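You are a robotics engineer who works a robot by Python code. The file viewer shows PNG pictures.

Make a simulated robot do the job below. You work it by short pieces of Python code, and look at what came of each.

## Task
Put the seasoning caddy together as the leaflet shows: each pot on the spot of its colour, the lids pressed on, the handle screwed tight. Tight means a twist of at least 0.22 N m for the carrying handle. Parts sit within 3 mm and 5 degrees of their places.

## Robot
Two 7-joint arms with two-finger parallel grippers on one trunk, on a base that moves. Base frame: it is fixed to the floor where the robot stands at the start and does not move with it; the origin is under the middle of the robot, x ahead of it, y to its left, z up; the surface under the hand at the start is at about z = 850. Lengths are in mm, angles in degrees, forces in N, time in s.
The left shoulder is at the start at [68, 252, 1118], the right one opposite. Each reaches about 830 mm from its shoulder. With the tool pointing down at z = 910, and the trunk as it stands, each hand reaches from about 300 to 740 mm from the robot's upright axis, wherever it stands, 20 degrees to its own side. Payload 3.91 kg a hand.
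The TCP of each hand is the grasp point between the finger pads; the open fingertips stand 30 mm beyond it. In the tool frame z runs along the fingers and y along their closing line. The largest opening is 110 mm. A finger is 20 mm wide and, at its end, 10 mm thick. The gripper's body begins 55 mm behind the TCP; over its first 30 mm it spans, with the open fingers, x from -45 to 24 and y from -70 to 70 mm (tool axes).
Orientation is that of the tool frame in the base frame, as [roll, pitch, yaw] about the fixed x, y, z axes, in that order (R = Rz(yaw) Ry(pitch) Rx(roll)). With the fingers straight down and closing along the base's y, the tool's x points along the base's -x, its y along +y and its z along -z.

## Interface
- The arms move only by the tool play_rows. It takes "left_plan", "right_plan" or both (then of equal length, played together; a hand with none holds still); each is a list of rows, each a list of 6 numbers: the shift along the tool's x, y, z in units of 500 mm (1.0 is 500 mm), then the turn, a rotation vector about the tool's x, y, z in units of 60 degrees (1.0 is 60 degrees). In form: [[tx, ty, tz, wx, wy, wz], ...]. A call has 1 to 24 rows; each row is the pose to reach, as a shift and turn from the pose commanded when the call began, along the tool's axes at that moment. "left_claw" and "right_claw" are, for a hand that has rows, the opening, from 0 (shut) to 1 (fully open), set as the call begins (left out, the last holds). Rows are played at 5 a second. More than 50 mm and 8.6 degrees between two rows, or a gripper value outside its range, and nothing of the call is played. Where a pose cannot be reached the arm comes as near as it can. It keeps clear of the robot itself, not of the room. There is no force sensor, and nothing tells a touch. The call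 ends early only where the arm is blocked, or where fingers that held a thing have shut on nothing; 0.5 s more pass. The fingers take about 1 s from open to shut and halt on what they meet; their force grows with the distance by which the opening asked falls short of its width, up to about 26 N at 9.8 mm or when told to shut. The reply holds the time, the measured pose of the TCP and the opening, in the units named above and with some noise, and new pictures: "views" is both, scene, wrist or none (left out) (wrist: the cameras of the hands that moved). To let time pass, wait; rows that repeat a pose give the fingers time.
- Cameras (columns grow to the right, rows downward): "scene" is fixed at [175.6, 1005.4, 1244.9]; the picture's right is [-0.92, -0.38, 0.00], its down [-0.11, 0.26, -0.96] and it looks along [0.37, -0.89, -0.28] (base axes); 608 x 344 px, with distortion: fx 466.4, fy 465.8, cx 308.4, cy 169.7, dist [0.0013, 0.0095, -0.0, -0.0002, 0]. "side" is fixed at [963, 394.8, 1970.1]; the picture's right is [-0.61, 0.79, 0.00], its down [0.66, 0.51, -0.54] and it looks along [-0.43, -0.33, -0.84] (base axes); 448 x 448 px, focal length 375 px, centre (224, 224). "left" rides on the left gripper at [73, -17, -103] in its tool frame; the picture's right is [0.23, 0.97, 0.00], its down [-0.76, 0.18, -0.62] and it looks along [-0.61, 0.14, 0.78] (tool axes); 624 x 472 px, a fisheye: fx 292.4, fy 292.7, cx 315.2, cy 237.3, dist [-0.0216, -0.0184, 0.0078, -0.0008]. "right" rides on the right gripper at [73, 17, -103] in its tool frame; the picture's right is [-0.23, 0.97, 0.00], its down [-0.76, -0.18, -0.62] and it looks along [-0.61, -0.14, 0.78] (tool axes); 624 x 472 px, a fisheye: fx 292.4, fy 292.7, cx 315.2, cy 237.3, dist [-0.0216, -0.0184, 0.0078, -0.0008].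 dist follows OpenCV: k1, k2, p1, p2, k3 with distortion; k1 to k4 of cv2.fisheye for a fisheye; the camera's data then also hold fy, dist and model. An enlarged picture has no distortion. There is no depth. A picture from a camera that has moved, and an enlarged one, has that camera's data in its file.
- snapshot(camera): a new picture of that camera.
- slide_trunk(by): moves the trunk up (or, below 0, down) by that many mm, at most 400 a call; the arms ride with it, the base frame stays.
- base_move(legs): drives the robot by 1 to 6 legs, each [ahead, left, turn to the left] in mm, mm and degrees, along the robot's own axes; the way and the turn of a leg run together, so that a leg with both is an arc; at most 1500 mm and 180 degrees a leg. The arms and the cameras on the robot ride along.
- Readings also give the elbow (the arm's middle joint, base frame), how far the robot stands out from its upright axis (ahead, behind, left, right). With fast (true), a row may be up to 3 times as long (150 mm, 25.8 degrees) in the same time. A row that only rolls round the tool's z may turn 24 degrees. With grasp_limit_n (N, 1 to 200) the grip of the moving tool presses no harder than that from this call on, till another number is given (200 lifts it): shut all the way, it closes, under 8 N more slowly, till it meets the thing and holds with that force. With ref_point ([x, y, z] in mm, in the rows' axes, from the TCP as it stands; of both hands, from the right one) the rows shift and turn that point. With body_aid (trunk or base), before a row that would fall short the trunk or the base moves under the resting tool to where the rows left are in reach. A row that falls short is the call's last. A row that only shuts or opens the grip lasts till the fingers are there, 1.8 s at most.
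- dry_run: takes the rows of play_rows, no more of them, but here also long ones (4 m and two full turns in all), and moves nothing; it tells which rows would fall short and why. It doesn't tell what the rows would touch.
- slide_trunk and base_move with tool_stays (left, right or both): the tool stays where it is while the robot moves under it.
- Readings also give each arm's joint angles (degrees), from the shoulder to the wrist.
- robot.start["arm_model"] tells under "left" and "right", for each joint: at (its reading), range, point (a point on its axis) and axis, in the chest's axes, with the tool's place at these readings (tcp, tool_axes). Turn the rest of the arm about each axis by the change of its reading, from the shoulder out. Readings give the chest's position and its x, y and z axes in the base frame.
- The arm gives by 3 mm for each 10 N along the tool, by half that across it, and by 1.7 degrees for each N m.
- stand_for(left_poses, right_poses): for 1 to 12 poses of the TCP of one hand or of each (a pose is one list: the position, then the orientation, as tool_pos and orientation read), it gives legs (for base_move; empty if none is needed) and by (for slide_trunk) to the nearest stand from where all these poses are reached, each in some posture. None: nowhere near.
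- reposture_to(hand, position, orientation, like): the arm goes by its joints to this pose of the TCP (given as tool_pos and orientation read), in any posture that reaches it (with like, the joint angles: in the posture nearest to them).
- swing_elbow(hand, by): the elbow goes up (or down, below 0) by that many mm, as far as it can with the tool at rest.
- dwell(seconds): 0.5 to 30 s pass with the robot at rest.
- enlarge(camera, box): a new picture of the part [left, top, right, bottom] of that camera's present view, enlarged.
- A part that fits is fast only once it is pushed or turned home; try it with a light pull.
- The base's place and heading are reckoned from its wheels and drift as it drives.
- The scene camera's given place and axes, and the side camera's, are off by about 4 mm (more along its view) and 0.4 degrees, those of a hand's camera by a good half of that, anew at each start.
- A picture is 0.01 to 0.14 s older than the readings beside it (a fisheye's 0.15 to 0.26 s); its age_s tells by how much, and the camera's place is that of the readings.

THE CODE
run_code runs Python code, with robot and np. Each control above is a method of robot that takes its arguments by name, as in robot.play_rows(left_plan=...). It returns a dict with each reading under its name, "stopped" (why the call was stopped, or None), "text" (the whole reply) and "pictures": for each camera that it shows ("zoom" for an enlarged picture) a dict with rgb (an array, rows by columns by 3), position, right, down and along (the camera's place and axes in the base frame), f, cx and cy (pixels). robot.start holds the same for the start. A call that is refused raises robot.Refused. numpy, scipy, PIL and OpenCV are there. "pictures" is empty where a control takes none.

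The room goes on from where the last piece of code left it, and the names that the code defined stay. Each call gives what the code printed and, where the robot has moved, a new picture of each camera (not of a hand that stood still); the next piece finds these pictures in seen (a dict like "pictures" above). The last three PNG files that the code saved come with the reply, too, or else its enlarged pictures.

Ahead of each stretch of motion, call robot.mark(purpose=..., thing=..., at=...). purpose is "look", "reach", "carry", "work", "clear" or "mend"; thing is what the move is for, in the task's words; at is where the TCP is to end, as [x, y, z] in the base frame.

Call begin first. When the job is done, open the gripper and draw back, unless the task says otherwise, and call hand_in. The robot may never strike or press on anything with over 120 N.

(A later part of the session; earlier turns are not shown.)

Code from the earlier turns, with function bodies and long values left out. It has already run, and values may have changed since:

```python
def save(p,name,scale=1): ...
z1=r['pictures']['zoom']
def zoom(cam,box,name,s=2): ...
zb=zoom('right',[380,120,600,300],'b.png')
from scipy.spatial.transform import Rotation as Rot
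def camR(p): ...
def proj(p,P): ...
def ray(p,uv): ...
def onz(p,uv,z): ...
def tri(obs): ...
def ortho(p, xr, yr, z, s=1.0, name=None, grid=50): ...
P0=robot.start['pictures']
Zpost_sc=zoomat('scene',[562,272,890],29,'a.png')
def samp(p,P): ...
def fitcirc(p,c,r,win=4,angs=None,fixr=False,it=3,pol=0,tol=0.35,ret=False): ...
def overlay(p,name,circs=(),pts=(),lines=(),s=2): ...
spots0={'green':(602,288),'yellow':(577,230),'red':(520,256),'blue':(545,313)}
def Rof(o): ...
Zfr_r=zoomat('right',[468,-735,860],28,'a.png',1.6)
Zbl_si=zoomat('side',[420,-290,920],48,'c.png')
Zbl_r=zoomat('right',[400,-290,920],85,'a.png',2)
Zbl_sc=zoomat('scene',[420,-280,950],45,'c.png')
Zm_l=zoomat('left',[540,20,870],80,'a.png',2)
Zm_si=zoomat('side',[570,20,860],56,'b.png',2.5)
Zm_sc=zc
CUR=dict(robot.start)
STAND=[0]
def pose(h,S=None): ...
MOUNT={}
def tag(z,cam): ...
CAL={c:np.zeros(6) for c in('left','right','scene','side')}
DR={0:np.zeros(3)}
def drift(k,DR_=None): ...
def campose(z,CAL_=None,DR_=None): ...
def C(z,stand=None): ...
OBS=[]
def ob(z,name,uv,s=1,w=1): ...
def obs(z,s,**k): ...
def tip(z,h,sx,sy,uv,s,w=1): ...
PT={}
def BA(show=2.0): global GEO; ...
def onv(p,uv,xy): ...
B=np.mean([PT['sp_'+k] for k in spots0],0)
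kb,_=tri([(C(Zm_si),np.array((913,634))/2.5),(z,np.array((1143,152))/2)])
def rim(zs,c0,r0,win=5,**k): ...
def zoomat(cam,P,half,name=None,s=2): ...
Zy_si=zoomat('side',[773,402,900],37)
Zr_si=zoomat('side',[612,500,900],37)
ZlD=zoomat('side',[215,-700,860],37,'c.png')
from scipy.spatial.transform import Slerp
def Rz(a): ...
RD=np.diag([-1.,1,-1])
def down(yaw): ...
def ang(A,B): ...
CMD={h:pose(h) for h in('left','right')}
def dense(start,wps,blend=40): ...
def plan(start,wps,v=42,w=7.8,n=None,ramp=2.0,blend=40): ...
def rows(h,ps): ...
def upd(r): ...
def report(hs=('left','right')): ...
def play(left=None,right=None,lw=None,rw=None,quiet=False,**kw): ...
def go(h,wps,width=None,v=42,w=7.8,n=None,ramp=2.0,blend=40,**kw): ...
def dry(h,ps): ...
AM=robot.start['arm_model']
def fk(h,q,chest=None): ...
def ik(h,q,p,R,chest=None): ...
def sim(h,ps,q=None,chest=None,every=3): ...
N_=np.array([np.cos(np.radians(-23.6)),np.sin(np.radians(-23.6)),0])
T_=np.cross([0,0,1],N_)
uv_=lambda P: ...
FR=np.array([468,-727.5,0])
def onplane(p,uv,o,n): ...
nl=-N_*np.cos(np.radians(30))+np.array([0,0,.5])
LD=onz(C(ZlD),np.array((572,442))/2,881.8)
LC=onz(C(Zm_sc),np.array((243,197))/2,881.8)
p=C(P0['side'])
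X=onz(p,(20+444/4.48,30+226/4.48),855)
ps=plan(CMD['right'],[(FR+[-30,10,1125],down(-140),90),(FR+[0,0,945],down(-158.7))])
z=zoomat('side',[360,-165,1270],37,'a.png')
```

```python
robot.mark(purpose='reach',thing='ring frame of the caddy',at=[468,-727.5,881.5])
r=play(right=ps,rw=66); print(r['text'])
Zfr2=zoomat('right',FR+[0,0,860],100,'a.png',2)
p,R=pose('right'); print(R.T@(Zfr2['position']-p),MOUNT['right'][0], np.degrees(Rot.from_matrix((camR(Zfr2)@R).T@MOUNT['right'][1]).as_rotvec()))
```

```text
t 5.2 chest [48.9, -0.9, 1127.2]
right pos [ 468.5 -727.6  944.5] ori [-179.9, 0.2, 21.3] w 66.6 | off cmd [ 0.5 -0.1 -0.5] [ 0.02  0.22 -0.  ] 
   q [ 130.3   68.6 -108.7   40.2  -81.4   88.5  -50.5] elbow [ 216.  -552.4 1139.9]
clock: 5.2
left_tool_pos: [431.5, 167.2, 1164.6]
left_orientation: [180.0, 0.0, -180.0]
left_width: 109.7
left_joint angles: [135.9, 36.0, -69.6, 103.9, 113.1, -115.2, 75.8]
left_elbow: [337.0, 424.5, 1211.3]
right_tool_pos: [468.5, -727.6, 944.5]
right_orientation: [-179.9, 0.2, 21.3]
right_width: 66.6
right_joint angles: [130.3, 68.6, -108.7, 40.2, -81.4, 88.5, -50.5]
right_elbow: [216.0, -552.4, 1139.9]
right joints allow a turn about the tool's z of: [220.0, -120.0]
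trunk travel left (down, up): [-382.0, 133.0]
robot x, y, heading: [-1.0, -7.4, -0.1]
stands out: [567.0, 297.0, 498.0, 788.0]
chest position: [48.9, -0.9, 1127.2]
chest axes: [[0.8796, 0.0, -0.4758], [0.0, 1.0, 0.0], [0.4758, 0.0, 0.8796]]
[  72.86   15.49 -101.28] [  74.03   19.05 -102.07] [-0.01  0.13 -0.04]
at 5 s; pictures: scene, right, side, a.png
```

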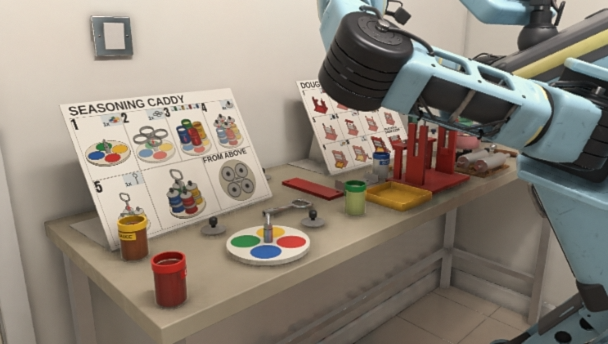

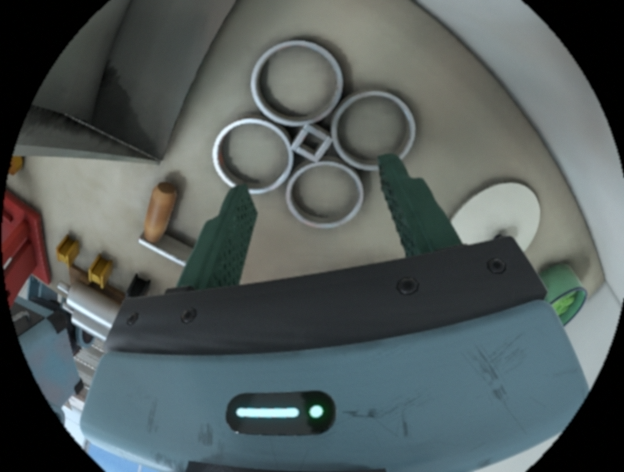

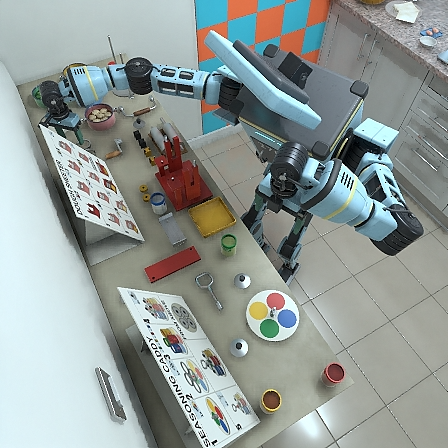

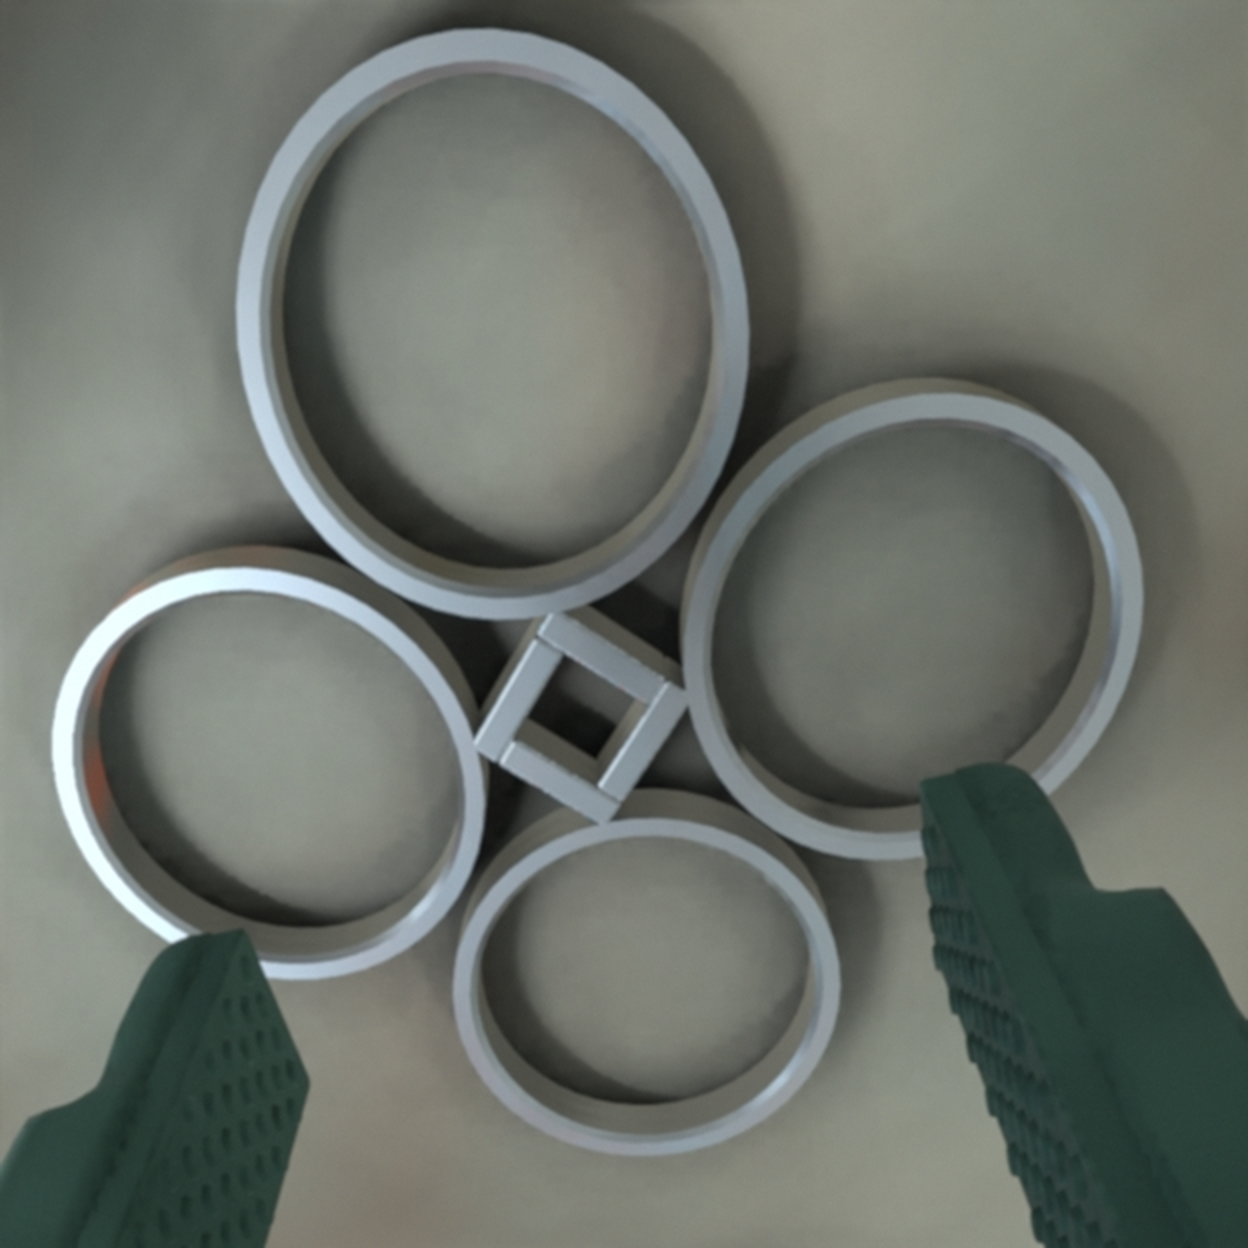

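```python
NOM={'left':np.array([73.3,-17.3,-102.7]),'right':np.array([73.3,17.3,-102.7])}
MODE=['read']
def pictool(z):
    h=z['cam']; R=camR(z).T@MOUNT[h][1]; return np.asarray(z['position'])-R@NOM[h],R
def campose(z,CAL_=None,DR_=None):
    h=z['cam']; c=(CAL_ or CAL)[h]
    if '_M' not in z: z['_M']=camR(z)
    M=z['_M']; o=np.asarray(z['position'],float)
    if h in NOM and MODE[0]=='read':
        p,R=z['tools'][h]; o=p+R@NOM[h]; M=MOUNT[h][1]@R.T
    o=o+M.T@c[:3]; M=Rot.from_rotvec(np.radians(c[3:])).as_matrix()@M
    if h in NOM:
        Rz_,t=drift(z['stand'],DR_); o=Rz_@o+t; M=M@Rz_.T
    return o,M
tip(Zfr2,'right',1,-1,(244,928),2);tip(Zfr2,'right',-1,-1,(311,1081),2);tip(Zfr2,'right',1,1,(919,780),2)
obs(Zfr2,2,h1=(566,654),h2=(648,704),h3=(597,785),h4=(513,739))
obs(Zfr_r,1.6,h1=(650,521),h2=(589,513),h3=(556,466),h4=(618,474))
Zg_si=zoomat('side',pose('right')[0]+[0,0,30],37,'b.png')
BA(1.5)
for n in('h1','h2','h3','h4','stud','rh1','dl'): print(n,PT[n])
z=C(Zfr2); cs=[]
for k in range(4):
    c,r,n=fitcirc(z,FR+Rz(21.3+90*k)@[44.15,0,860],29.5,win=2,fixr=False); print(c,r,n); cs.append(c)
cs=np.array(cs); print(cs.mean(0),np.linalg.norm(cs-cs.mean(0),axis=1),np.degrees(np.arctan2(*(cs-cs.mean(0))[:,[1,0]].T)))
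ortho(z,(388,548),(-807,-647),860,6,'a.png',10)
print(pictool(Zfr2)[0]-pose('right')[0])
```

```text
res side 0.0 lf_in [ 1.48  1.12 -0.05]
cost 19.4 n 89 geo [ 9.7  29.74  0.46]
  left [-0.74 -0.76 -2.63 -0.15  0.1  -0.13]
  right [ 0.41  2.39  3.84  0.05 -0.02  0.03]
  scene [ 1.57  0.25 -1.53 -0.25 -0.   -0.01]
  side [ 1.38 -1.85  5.61 -0.1  -0.05 -0.18]
 drift {0: array([0., 0., 0.])}
h1 [ 478.56 -722.46  859.44]
h2 [ 473.65 -733.85  859.55]
h3 [ 461.6  -728.98  859.37]
h4 [ 466.44 -717.09  859.56]
stud [559.29 271.64 920.37]
rh1 [536.98 -72.14 859.73]
dl [ 439.82 -605.73  855.16]
[ 509.93 -710.28  860.  ] 28.58 119
[ 454.73 -685.65  860.  ] 28.68 113
[ 427.41 -743.64  860.  ] 29.73 48
[ 484.46 -768.79  860.  ] 28.65 44
[ 469.13 -727.09  860.  ] [44.13 43.87 44.88 44.43] [  22.39  109.17 -158.36  -69.82]
[-0.84  1.55 -1.59]
at 5 s; pictures: b.png, a.png
```

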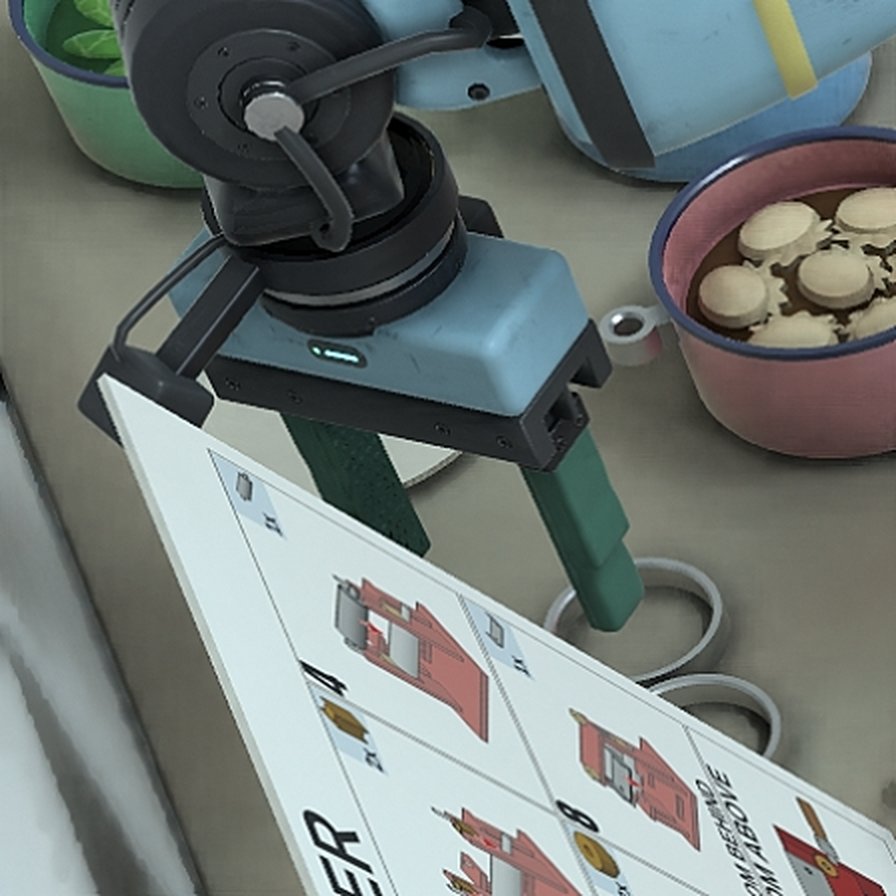

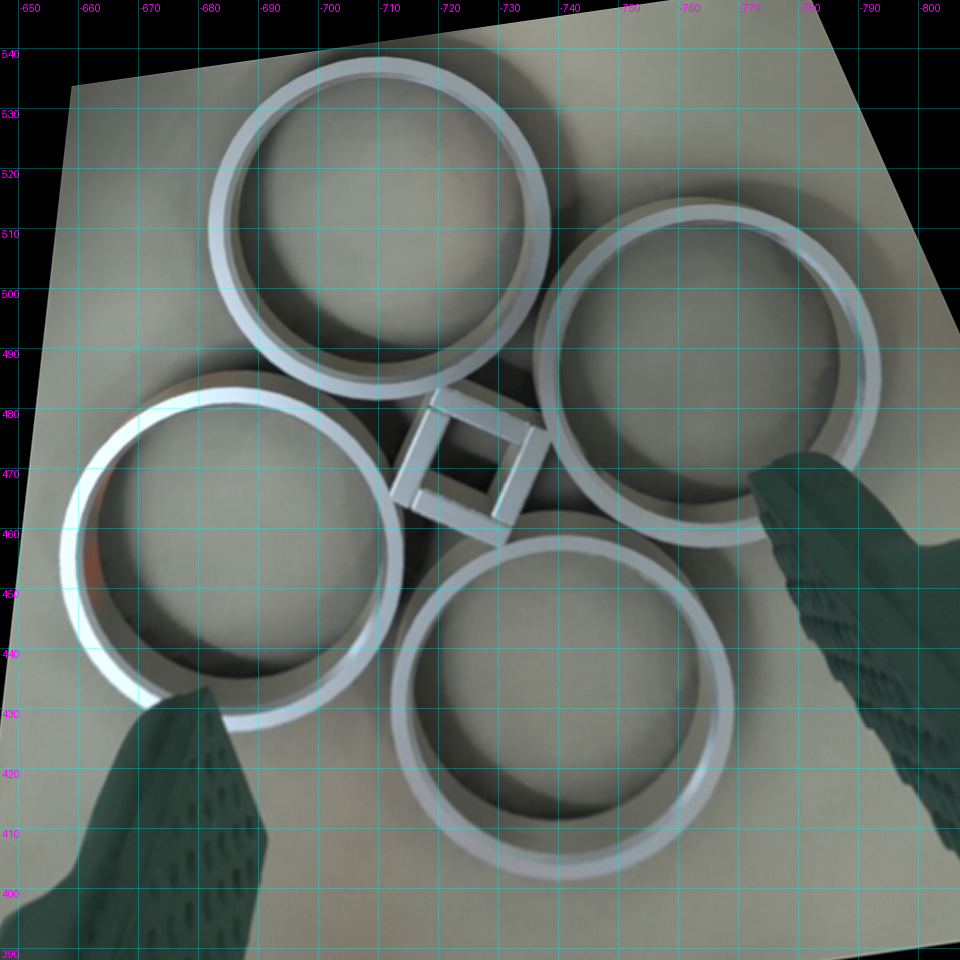

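```python
Zfr3=zoomat('right',FR+[0,0,860],100); print(Zfr3['age_s'],Zfr2['age_s'])
def fitframe(z,c0,zz,yaw=21.3,r0=29.5,win=1.2):
    cs=[]
    for k in range(4):
        c,r,n=fitcirc(z,np.r_[c0[:2],zz]+Rz(yaw+90*k)@[44.15*r0/29.5,0,0],r0,win=win,pol=-1); print('  ',c,r,n); cs.append(c)
    cs=np.array(cs); print(cs.mean(0),np.linalg.norm(cs-cs.mean(0),axis=1),np.degrees(np.arctan2(*(cs-cs.mean(0))[:,[1,0]].T)))
    return cs
ortho(C(Zfr3),(388,548),(-807,-647),860,6,'a.png',10)
fitframe(C(Zfr3),[469,-726],860,r0=29.1,win=2.5);
```

```text
0.241 0.241
   [ 509.92 -710.29  860.  ] 28.58 113
   [ 454.71 -685.64  860.  ] 28.69 111
   [ 430.   -740.85  860.  ] 28.69 120
   [ 485.31 -765.38  860.  ] 28.61 103
[ 469.99 -725.54  860.  ] [42.75 42.72 42.82 42.69] [  20.9   110.95 -159.05  -68.96]
at 5 s; pictures: a.png
```

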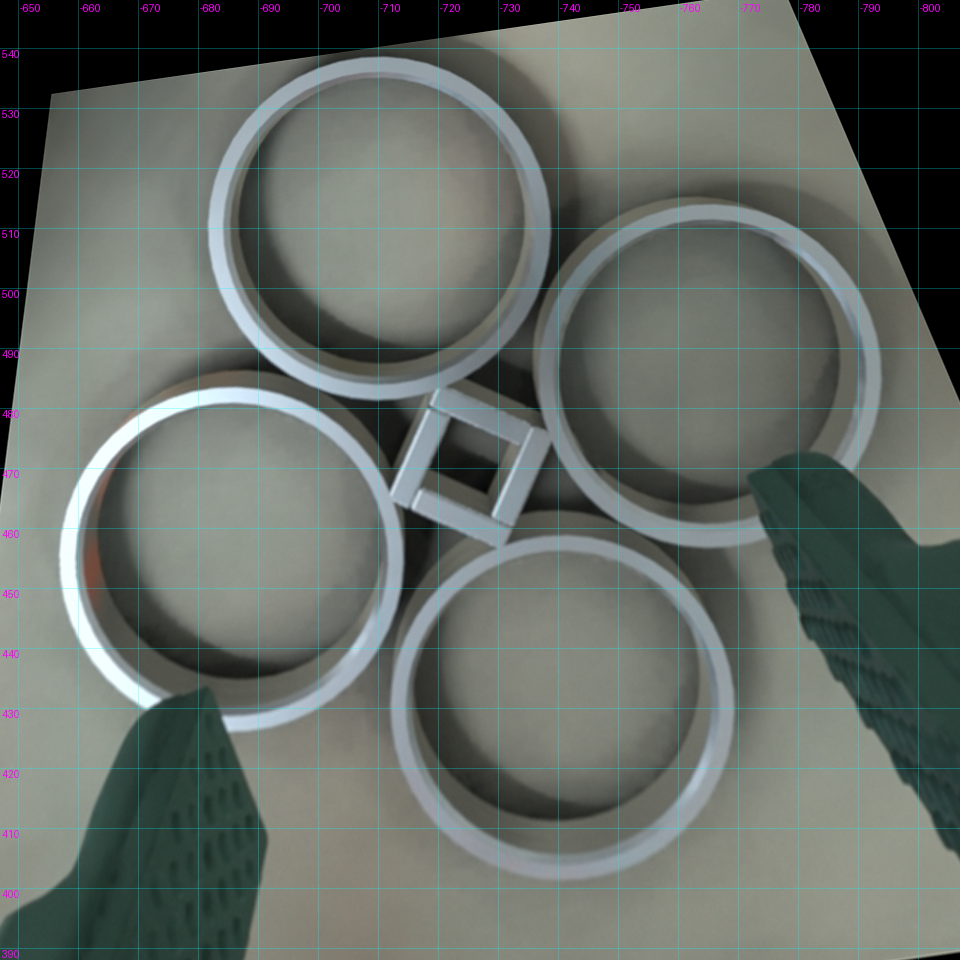

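```python
def rest(t=0.5):
    r=robot.dwell(seconds=t); upd(r); return r
rest(); report(['right'])
Zfr3=zoomat('right',FR+[0,0,860],100,'a.png',2); print(Zfr3['age_s'],pictool(Zfr3)[0]-pose('right')[0])
fitframe(C(Zfr3),[469,-726],860,r0=29.4,win=2.5);
```

```text
right pos [ 468.6 -727.5  945. ] ori [-180.0, 0.2, 21.4] w 66.6 | off cmd [0.6 0.  0. ] [-0.07  0.19  0.1 ] 
   q [ 130.4   68.7 -108.8   40.4  -81.5   88.5  -50.6] elbow [ 216.  -552.4 1139.9]
0.251 [-0.83  1.55 -1.65]
   [ 509.43 -709.01  860.  ] 29.45 110
   [ 452.35 -684.13  860.  ] 29.54 112
   [ 427.37 -741.22  860.  ] 29.56 120
   [ 484.55 -766.03  860.  ] 29.49 107
[ 468.42 -725.1   860.  ] [44.05 44.   44.11 44.  ] [  21.43  111.42 -158.56  -68.5 ]
at 6 s; pictures: scene, side, a.png
```

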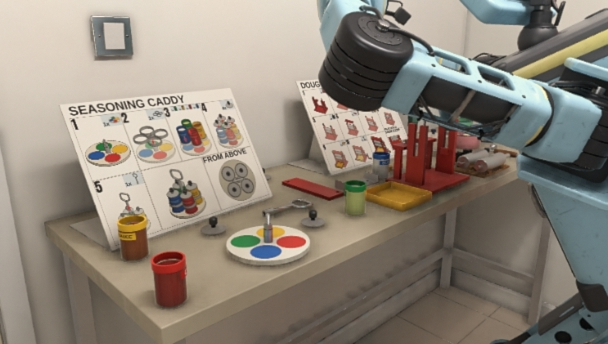

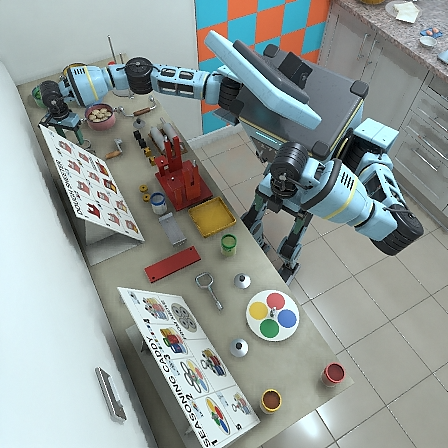

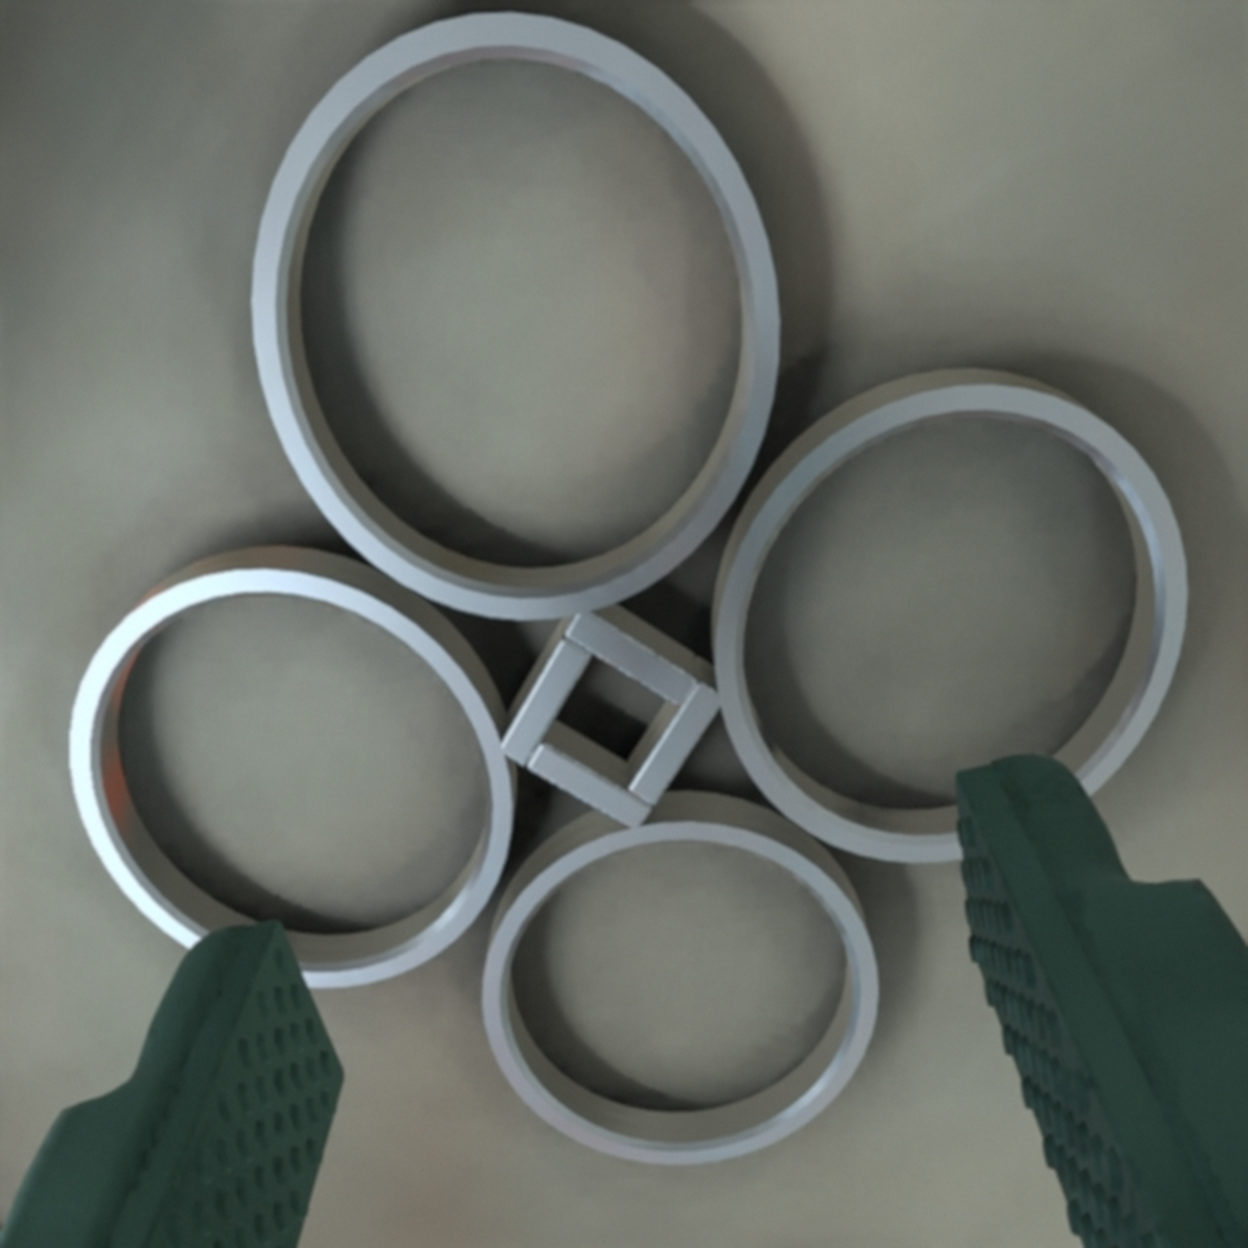

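```python
OBS[:]=[o for o in OBS if o[1] not in('h1','h2','h3','h4')]
cs=fitframe(C(Zfr3),[468.4,-725.1],860,r0=29.5,win=1)
for k in range(4): ob(Zfr3,'ring%d'%k,proj(C(Zfr3),cs[k]))
cs2=fitframe(C(Zfr_r),[469.5,-725.5],860,r0=29.5,win=1.5)
for k in (1,2,3): ob(Zfr_r,'ring%d'%k,proj(C(Zfr_r),cs2[k]))
BA(1.5)
cs=fitframe(C(Zfr3),[468.4,-725.1],860,r0=29.5,win=1); c=cs.mean(0); sc=44.15/np.linalg.norm(cs-c,axis=1).mean(); o=C(Zfr3)['position']; c=o+(c-o)*sc; print('frame top centre',c)
def plan(start,wps,v=42,w=7.8,n=None,ramp=2.0,blend=40,out=None):
    P,Rs=dense(start,wps,blend); out=out or ramp+1
    dt=np.maximum(np.linalg.norm(np.diff(P,axis=0),axis=1)/v,np.degrees((Rs[:-1].inv()*Rs[1:]).magnitude())/w)+1e-9; T=np.r_[0,np.cumsum(dt)]
    need=int(np.ceil(T[-1]+(ramp+out)/2 if T[-1]>(ramp+out)/2 else max(2*T[-1],np.sqrt(2*T[-1]*(ramp+out))))); n=max(n or 0,need); k=min(1,n/(ramp+out))
    tt=np.linspace(0,n,2000); x=np.clip(np.minimum(tt/(ramp*k),(n-tt)/(out*k)),0,1); vel=x*x*(3-2*x); s=np.cumsum(vel); s=(s-s[0])/(s[-1]-s[0])
    tq=np.clip(np.interp(np.arange(1,n+1),tt,s)*T[-1],0,T[-1]); sl=Slerp(T,Rs)
    return [(np.array([np.interp(t,T,P[:,k]) for k in range(3)]),sl(t).as_matrix()) for t in tq]
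def V(xy,z): return np.array([xy[0],xy[1],z],float)
assert abs(c[2]-860)<1.5 and np.linalg.norm(c[:2]-[468.5,-725.2])<2
g=c[:2]-[0.4,0]
go('right',[(V(g,c[2]+21.3),down(-158.6))],v=25)
play(right=[CMD['right']],rw=0)
Zfr4=zoomat('right',V(g,860),110,'a.png',2)
```

```text
[ 509.43 -709.01  860.  ] 29.45 110
   [ 452.35 -684.13  860.  ] 29.54 112
   [ 427.37 -741.22  860.  ] 29.56 120
   [ 484.55 -766.03  860.  ] 29.49 107
[ 468.42 -725.1   860.  ] [44.05 44.01 44.11 44.  ] [  21.43  111.42 -158.56  -68.5 ]
   [ 511.25 -709.19  860.  ] 29.64 71
   [ 454.05 -684.17  860.  ] 29.65 113
   [ 429.06 -741.22  860.  ] 29.59 119
   [ 486.22 -766.25  860.  ] 29.55 89
[ 470.14 -725.21  860.  ] [44.12 44.08 44.1  44.08] [  21.29  111.41 -158.71  -68.61]
  res side 0.0 lf_in [ 1.42  1.11 -0.06]
cost 16.4 n 87 geo [ 9.72 29.74  0.6 ]
  left [-0.68 -0.67 -2.87 -0.17  0.13 -0.15]
  right [ 0.6   2.62  3.37 -0.01  0.05  0.02]
  scene [ 0.97  0.49 -2.22 -0.26 -0.04 -0.  ]
  side [ 1.21 -1.32  5.05 -0.14 -0.06 -0.21]
 drift {0: array([0., 0., 0.])}
   [ 509.67 -708.93  860.  ] 29.53 110
   [ 452.48 -683.93  860.  ] 29.61 112
   [ 427.43 -741.12  860.  ] 29.61 119
   [ 484.69 -766.06  860.  ] 29.55 107
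[ 468.57 -725.01  860.  ] [44.14 44.12 44.18 44.1 ] [  21.37  111.38 -158.61  -68.56]
frame top centre [ 468.55 -725.01  859.94]
rows 6
t 7.3 chest [48.8, -0.9, 1127.2]
right pos [ 469.2 -724.1  883.4] ori [-180.0, 0.2, 21.4] w 66.6 | off cmd [1.05 0.91 2.16] [-0.07  0.19  0.  ] 
   q [ 121.1   68.5 -107.9   40.7  -77.6   80.8  -50.4] elbow [ 214.2 -549.6 1115.7]
t 8.4 chest [48.8, -0.9, 1127.2]
right pos [ 469.2 -724.1  883.3] ori [-180.0, 0.1, 21.4] w 38.7 | off cmd [1.05 0.91 2.06] [-0.04  0.09  0.  ] 
   q [ 121.    68.5 -107.9   40.7  -77.5   80.8  -50.4] elbow [ 214.2 -549.6 1115.7]
at 8 s; pictures: scene, right, side, a.png
```

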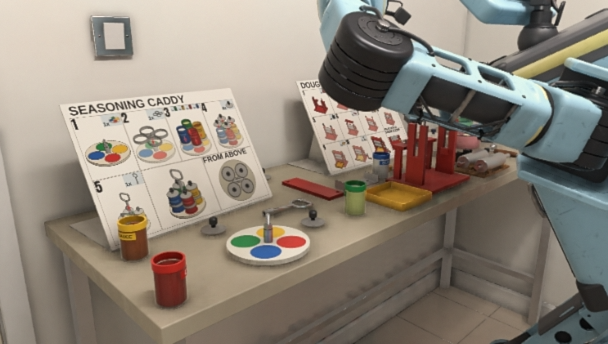

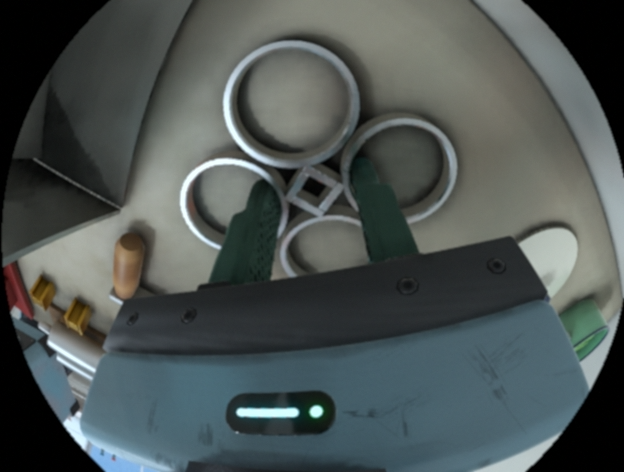

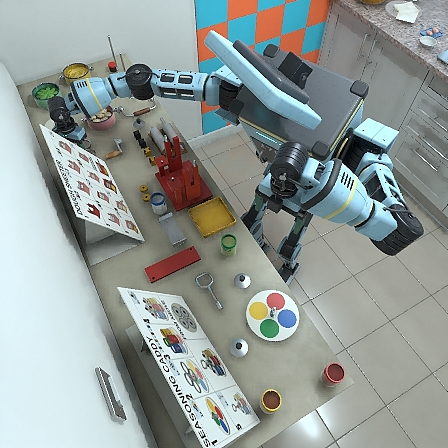

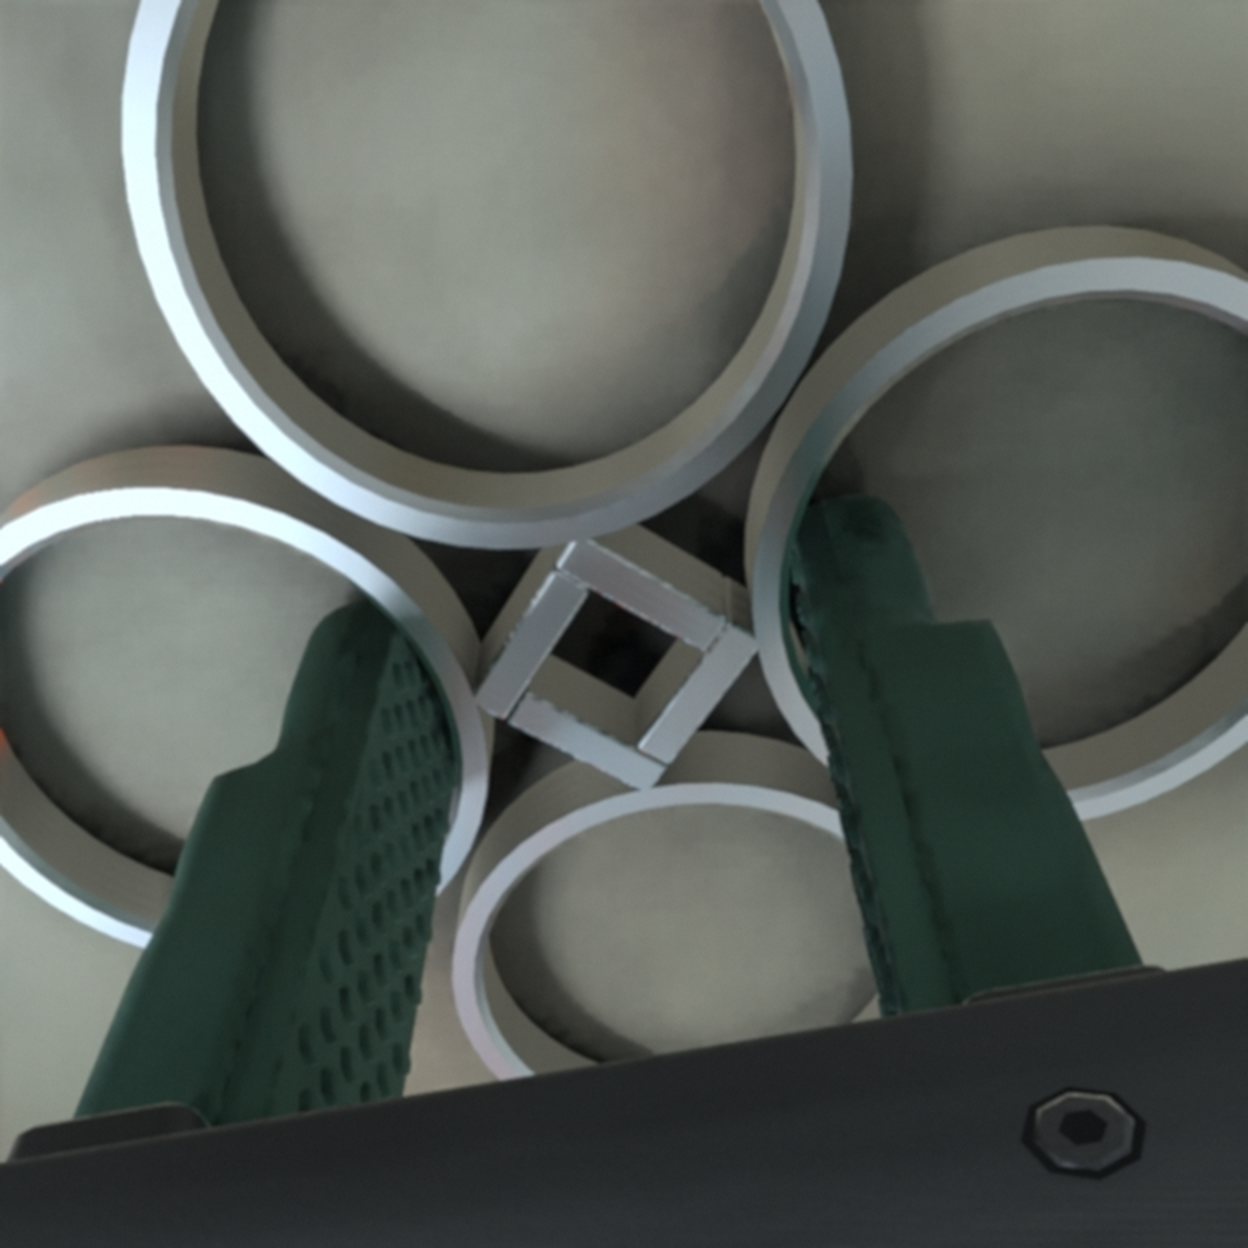

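```python
print(pictool(Zfr4)[0]-pose('right')[0])
def frame_pose(z,c0,yaw=21.4):
    c=np.array(c0,float)
    for it in range(2):
        cs=[]
        for k in range(4):
            cc,r,n=fitcirc(z,c+Rz(yaw+90*k)@[44.15,0,0],29.55,win=1.5 if it==0 else .8,pol=-1); cs.append(cc)
            if it: print('  ',cc,r,n)
        cs=np.array(cs); m=cs.mean(0); sc=44.15/np.linalg.norm(cs-m,axis=1).mean(); o=z['position']; c=o+(m-o)*sc
        yaw=yaw+np.mean((np.degrees(np.arctan2(*(cs-m)[:,[1,0]].T))-yaw+45)%90-45)
    return c,yaw
c,yw=frame_pose(C(Zfr4),[468.8,-724.6,860]); p,R=pose('right'); print(c,yw,R.T@(c-p))
```

```text
[ 0.06 -0.37 -1.8 ]
   [ 510.05 -708.05  860.95] 29.5 77
   [ 452.88 -683.05  860.95] 29.61 61
   [ 427.87 -740.24  860.95] 29.55 76
   [ 485.1  -765.19  860.95] 29.53 55
[ 468.94 -724.14  860.88] 21.402723474051182 [-0.22 -0.06 22.42]
at 8 s; pictures: none, as the robot has not moved
```

```python
FRT=np.array([-0.2,-0.06,22.4])
ch0=(np.array(CUR['chest position']),np.array(CUR['chest axes']).T)
Tm=np.array([154.2,178.1,0]); ch1=(Rz(-10)@ch0[0]+Tm,Rz(-10)@ch0[1])
POT={'yellow':V((770.4,399.7),921),'red':V((611.5,497.5),921),'green':V((460,29.5),921),'blue':V((474,-272.7),921)}
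LID={'A':V((701,247),882),'B':V((523.6,130.6),882),'C':V((781,-124),882),'D':V((200,-646),882)}
B=np.mean([PT['sp_'+k] for k in spots0],0)
def simw(h,q,start,wps,chest,label=''):
    ps=plan(start,wps); worst=0; lo=1e9
    for p,R in ps:
        q,e,pts=ik(h,q,p,R,chest); worst=max(worst,e); lo=min(lo,pts[3][2])
    print(label,len(ps),'q',q.round(0),'worst %.1f'%worst,'elbow',pts[3].round(0),'min elbow z %.0f'%lo); return q,ps[-1]
q=CUR['left_joint angles']; st=fk('left',q,ch1)[:2]; print(st[0])
for lab,P,yw in(('yellow',POT['yellow']+[0,0,10],30),('spot',PT['sp_yellow']+[0,0,130],30),('spot',PT['sp_yellow']+[0,0,80],111),('red',POT['red']+[0,0,10],21),('spot',PT['sp_red']+[0,0,80],21),('A',LID['A']+[0,0,10],21),('handle',V((620,90),883),66)):
    q,st=simw('left',q,st,[(P,down(yw))],ch1,lab)
qh,sth=q,st
def horiz(az,upx=1):
    z=Rz(az)@[1,0,0]; x=np.array([0,0,1.])*upx; return np.c_[x,np.cross(z,x),z]
for az,P in((-113.6,(590,170,1020)),(-80,(590,170,1020)),(-50,(590,170,1020))):
    simw('left',qh,sth,[(V((620,90),950),down(66)),(np.array(P),horiz(az))],ch1,'upright %s'%az)
print('right')
q=CUR['right_joint angles']; st=CMD['right']
q,st=simw('right',q,st,[(V((440,-715),1110),down(-158.6),80),(V((420,-60),1110),down(-148.6))],ch0,'carry')
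st=fk('right',q,ch1)[:2]; print(st[0])
for lab,P,yw in(('post',B+[0,0,60],-159),('up',V((520,-100),1100),-159),('blue',POT['blue']+[0,0,10],-203),('up',V((520,-100),1100),-159),('spot',PT['sp_blue']+[0,0,80],-159),('green',POT['green']+[0,0,10],-159),('C',LID['C']+[0,0,10],-159),('up',V((520,-100),1100),-159),('D',LID['D']+[0,0,220],-180),('D',LID['D']+[0,0,10],-180),('up',V((400,-400),1120),-159),('hand',V((590,170),1100),-150)):
    q,st=simw('right',q,st,[(P,down(yw))],ch1,lab)
```

```text
[ 606.49  267.25 1164.76]
yellow 10 q [114.  49. -82.  87.  87. -94.  77.] worst 0.0 elbow [ 539.  603. 1102.] min elbow z 1102
spot 9 q [ 119.   36.  -79.  121.   97. -100.  125.] worst 0.0 elbow [ 575.  534. 1128.] min elbow z 1102
spot 13 q [ 170.   11. -147.  118.  141.  -42.  172.] worst 29.0 elbow [ 492.  419. 1361.] min elbow z 1118
red 15 q [ 170.   76. -147.  123.   96.  -79.   72.] worst 26.3 elbow [ 398.  713. 1179.] min elbow z 1179
spot 9 q [ 157.   32. -127.  135.  105.  -58.  120.] worst 0.0 elbow [ 530.  523. 1287.] min elbow z 1183
A 8 q [ 141.   27. -128.   97.  109.  -62.   89.] worst 0.0 elbow [ 572.  492. 1219.] min elbow z 1219
handle 9 q [ 142.    2. -127.   93.  116.  -56.  151.] worst 0.0 elbow [ 570.  349. 1234.] min elbow z 1219
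upright -113.6 16 q [ 94.  51. -76. 109. 164. -47.  90.] worst 0.0 elbow [ 516.  614. 1028.] min elbow z 1028
upright -80 16 q [102.  61. -92. 132.  93.   7. 160.] worst 0.0 elbow [ 488.  655. 1063.] min elbow z 1063
upright -50 18 q [ 93.  52. -89. 144. 156.  51.  89.] worst 23.8 elbow [ 508.  620. 1022.] min elbow z 1022
right
carry 23 q [150.  23. -95. 104. -60.  90.  48.] worst 0.0 elbow [ 338. -357. 1283.] min elbow z 1118
[ 557.38   46.09 1109.99]
post 10 q [ 134.  -16. -106.   82.  -72.   73.   62.] worst 0.0 elbow [ 495.  -19. 1193.] min elbow z 1193
up 13 q [ 154.   48. -100.  117.  -62.   94.   37.] worst 0.0 elbow [ 334. -343. 1254.] min elbow z 1196
blue 9 q [ 144.   80. -117.  124.  -88.   86.   56.] worst 0.0 elbow [ 201. -415. 1142.] min elbow z 1142
up 9 q [ 154.   48. -101.  117.  -62.   94.   36.] worst 0.0 elbow [ 333. -343. 1255.] min elbow z 1144
spot 14 q [ 137.  -22. -104.   76.  -68.   75.   62.] worst 0.0 elbow [ 482.   19. 1204.] min elbow z 1204
green 10 q [ 146.   26. -115.  134.  -80.   65.   70.] worst 0.0 elbow [ 433. -250. 1249.] min elbow z 1207
C 12 q [ 125.   15. -115.   49.  -69.   77.   -1.] worst 0.0 elbow [ 488. -200. 1142.] min elbow z 1142
up 11 q [ 162.   47. -110.  117.  -59.   89.   34.] worst 0.0 elbow [ 321. -336. 1280.] min elbow z 1148
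D 18 q [ 93. 105. -40.  57. -99. 115. -57.] worst 101.4 elbow [  70. -396. 1166.] min elbow z 1063
D 8 q [105. 109. -91.  68. -80.  79. -53.] worst 0.0 elbow [  40. -387. 1136.] min elbow z 1136
up 12 q [ 56.  98.   1. 106. -74. 115. -13.] worst 0.0 elbow [ 123. -408. 1173.] min elbow z 1138
hand 17 q [-41. 147.  95.  99. -74.  89.  63.] worst 267.6 elbow [ 409. -282. 1250.] min elbow z 1178
at 8 s; pictures: none, as the robot has not moved
```

```python
def UV(u,v,z): return N_*u+T_*v+[0,0,z]
p0=CMD['right'][0]
pr=plan(CMD['right'],[(p0+[-6,2,75],down(-158.6),45),(UV(590,-445,1030),down(-156),70),(UV(575,-60,1030),down(-151),150),(V((470,30),1020),down(-149))],v=44)
pl=plan(CMD['left'],[(V((560,320),1050),down(-10))],n=len(pr)-4)
print(len(pr)); sim('right',pr,every=4); sim('left',pl,every=6)
r=robot.dry_run(right_plan=rows('right',pr[1::2]+pr[-1:])); print(r['text'])
r2=robot.dry_run(left_plan=rows('left',pl[1::2]+pl[-1:])); print(r2['text'])
print([ (uv_(p).round(0).tolist(),round(p[2])) for p,_ in pr])
```

```text
23
3 [ 420. -689.  988.] q [ 141.   83. -106.   68.  -90.   98.  -38.] err 0.0 elbow [ 134. -579. 1137.]
7 [ 402. -543. 1030.] q [ 147.   87. -102.  101.  -86.  106.  -12.] err 0.0 elbow [ 109. -584. 1133.]
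11 [ 464. -380. 1030.] q [ 143.   67. -103.  107.  -78.   97.   12.] err 0.0 elbow [ 210. -549. 1176.]
15 [ 491. -208. 1027.] q [ 140.   43. -101.  105.  -74.   90.   31.] err 0.0 elbow [ 312. -460. 1209.]
19 [ 477.  -35. 1022.] q [138.  18. -99.  96. -71.  86.  45.] err 0.0 elbow [ 375. -326. 1224.]
22 [ 470.   30. 1020.] q [138.   7. -98.  88. -71.  86.  48.] err 0.0 elbow [ 383. -266. 1224.]
5 [ 470.  214. 1130.] q [ 131.   42.  -71.  101.  106. -114.   61.] err 0.0 elbow [ 325.  451. 1186.]
11 [ 517.  269. 1088.] q [ 126.   46.  -73.   95.   98. -112.   44.] err 0.0 elbow [ 315.  470. 1161.]
17 [ 559.  319. 1051.] q [ 123.   47.  -76.   85.   92. -108.   28.] err 0.0 elbow [ 312.  476. 1145.]
18 [ 560.  320. 1050.] q [ 123.   47.  -76.   85.   92. -108.   28.] err 0.0 elbow [ 312.  476. 1145.]
every row is in reach
every row is in reach
[([719.0, -477.0], 890), ([715.0, -477.0], 925), ([695.0, -473.0], 963), ([661.0, -464.0], 988), ([625.0, -451.0], 1009), ([598.0, -421.0], 1025), ([588.0, -380.0], 1030), ([586.0, -336.0], 1030), ([584.0, -293.0], 1030), ([582.0, -249.0], 1030), ([581.0, -206.0], 1030), ([577.0, -162.0], 1030), ([571.0, -119.0], 1030), ([561.0, -77.0], 1029), ([549.0, -35.0], 1028), ([533.0, 6.0], 1027), ([515.0, 45.0], 1026), ([494.0, 83.0], 1025), ([472.0, 121.0], 1023), ([451.0, 159.0], 1022), ([431.0, 193.0], 1021), ([421.0, 212.0], 1020), ([419.0, 216.0], 1020)]
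at 8 s; pictures: scene, side
```

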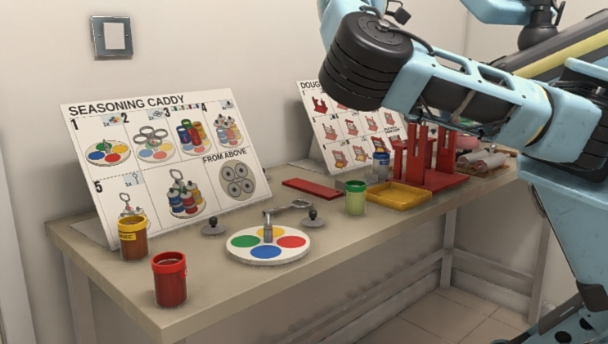

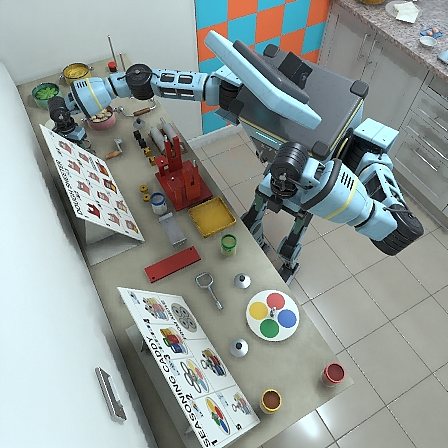

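```python
pr=plan(CMD['right'],[(p0+[-6,1,75],down(-158.6),45),(UV(590,-470,1030),down(-156),70),(UV(575,-60,1030),down(-151),150),(V((470,30),1020),down(-149))],v=44)
print(len(pr))
robot.mark(purpose='carry',thing='ring frame to the post of the base',at=[559.5,271.6,922.5])
r=play(left=pl,right=pr,lw=76)
if not r['stopped'] and CUR['right_width']>36:
    r=robot.base_move(legs=[[146,185,-10]]); upd(r); print(r['text'])
```

```text
24
t 13.7 chest [49.0, -1.0, 1126.7]
left pos [ 561.2  319.5 1050.6] ori [179.9, -0.1, 170.3] w 76.0 | off cmd [ 1.2 -0.5  0.6] [0.12 0.08 0.3 ] 
   q [ 133.1   48.1  -91.    85.1   99.  -100.9   27.9] elbow [ 308.6  481.  1177.1]
right pos [ 469.    31.  1021.4] ori [179.7, 0.0, 30.8] w 38.4 | off cmd [-1.   1.   1.4] [-0.26 -0.15 -0.2 ] 
   q [137.2   7.5 -96.8  88.9 -71.6  86.4  48.9] elbow [ 383.4 -265.6 1219.1]
clock: 16.3
left_tool_pos: [771.7, 399.5, 1049.6]
left_orientation: [179.9, -0.1, 160.5]
left_width: 76.0
left_joint angles: [133.1, 48.1, -91.0, 85.1, 99.0, -100.9, 27.9]
left_elbow: [544.5, 602.0, 1180.3]
right_tool_pos: [633.1, 130.7, 1020.7]
right_orientation: [179.8, -0.1, 21.1]
right_width: 38.4
right_joint angles: [137.2, 7.6, -96.8, 88.8, -71.6, 86.4, 48.8]
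right_elbow: [500.6, -148.1, 1221.1]
trunk travel left (down, up): [-381.0, 133.0]
robot x, y, heading: [167.5, 178.1, -9.7]
stands out: [613.0, 297.0, 548.0, 326.0]
chest position: [215.4, 170.7, 1125.8]
chest axes: [[0.8664, -0.1485, -0.4767], [0.1688, 0.9857, -0.0003], [0.4699, -0.0802, 0.879]]
at 16 s; pictures: scene, right, left, side
```

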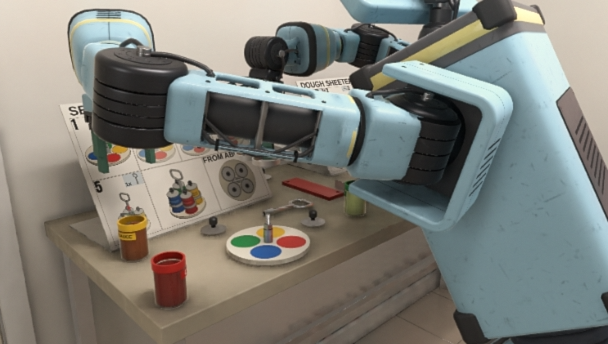

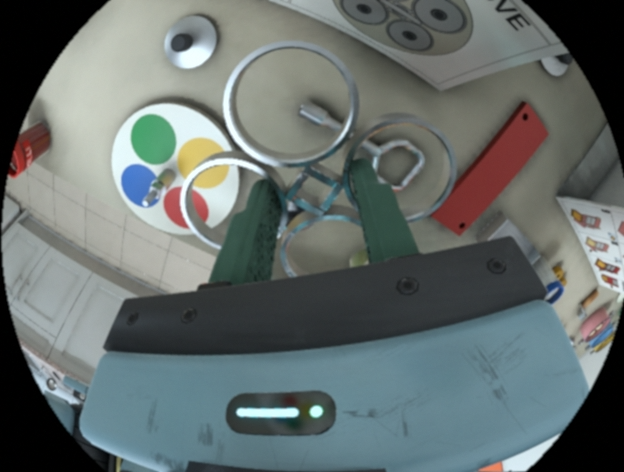

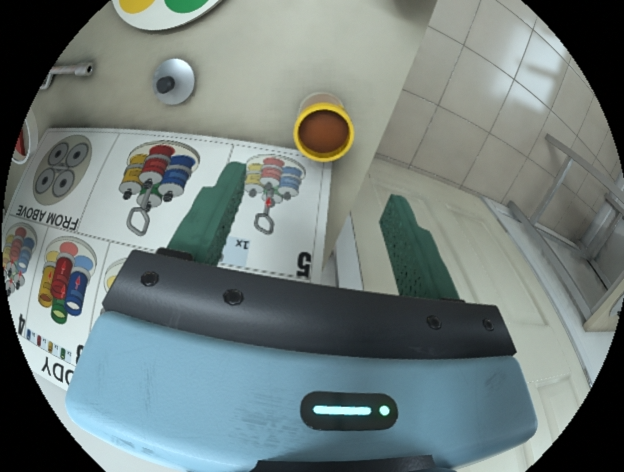

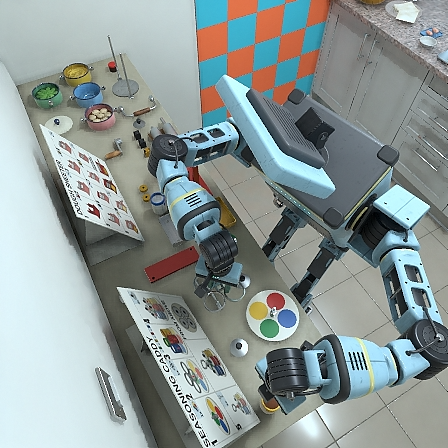

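```python
old=(np.array([49.0,-1.0,1126.7]),ch0[1]); new=(np.array(CUR['chest position']),np.array(CUR['chest axes']).T)
dRz=Rz(np.degrees(np.arctan2(-new[1][0,1],new[1][1,1])))
for h in CMD: CMD[h]=(dRz@(CMD[h][0]-old[0])+new[0],dRz@CMD[h][1])
STAND[0]=1; DR[1]=np.zeros(3)
rest(); report()
Zb1=zoomat('right',B,75,'a.png',2); Zm1=zoomat('right',[690,-60,860],75,'b.png',2); Zy1=zoomat('left',[740,330,880],110,'c.png',2)
for z in (Zb1,Zy1): print(pictool(z)[0]-pose(z['cam'])[0],np.degrees(Rot.from_matrix(pictool(z)[1]@pose(z['cam'])[1].T).as_rotvec()))
for k in spots0: print(k,PT['sp_'+k],fitcirc(C(Zb1),PT['sp_'+k],29,win=8))
```

```text
left pos [ 771.6  399.5 1049.8] ori [179.8, -0.1, 160.5] w 76.0 | off cmd [-1.65 -1.34  0.7 ] [0.22 0.03 0.22] 
   q [ 133.1   48.1  -91.    85.1   99.  -100.9   27.9] elbow [ 544.5  602.  1180.3]
right pos [ 633.   130.6 1020.9] ori [179.8, -0.1, 21.1] w 38.4 | off cmd [-2.59  0.41  1.8 ] [-0.15 -0.17 -0.18] 
   q [137.2   7.6 -96.8  88.8 -71.6  86.4  48.8] elbow [ 500.6 -148.1 1221.1]
[-0.99  0.88 -0.46] [-0.08 -0.07  0.04]
[-1.07 -0.34 -0.28] [-0.17  0.26 -0.2 ]
green [601.02 287.48 863.33] (array([601.07, 293.66, 863.33]), np.float64(28.84), 120)
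yellow [575.7  230.48 863.33] (array([576.03, 236.56, 863.33]), np.float64(28.85), 105)
red [518.63 255.77 863.32] (array([518.81, 261.71, 863.32]), np.float64(28.81), 95)
blue [543.94 312.77 863.33] (array([543.88, 318.81, 863.33]), np.float64(28.84), 97)
at 17 s; pictures: scene, side, a.png, b.png, c.png
```

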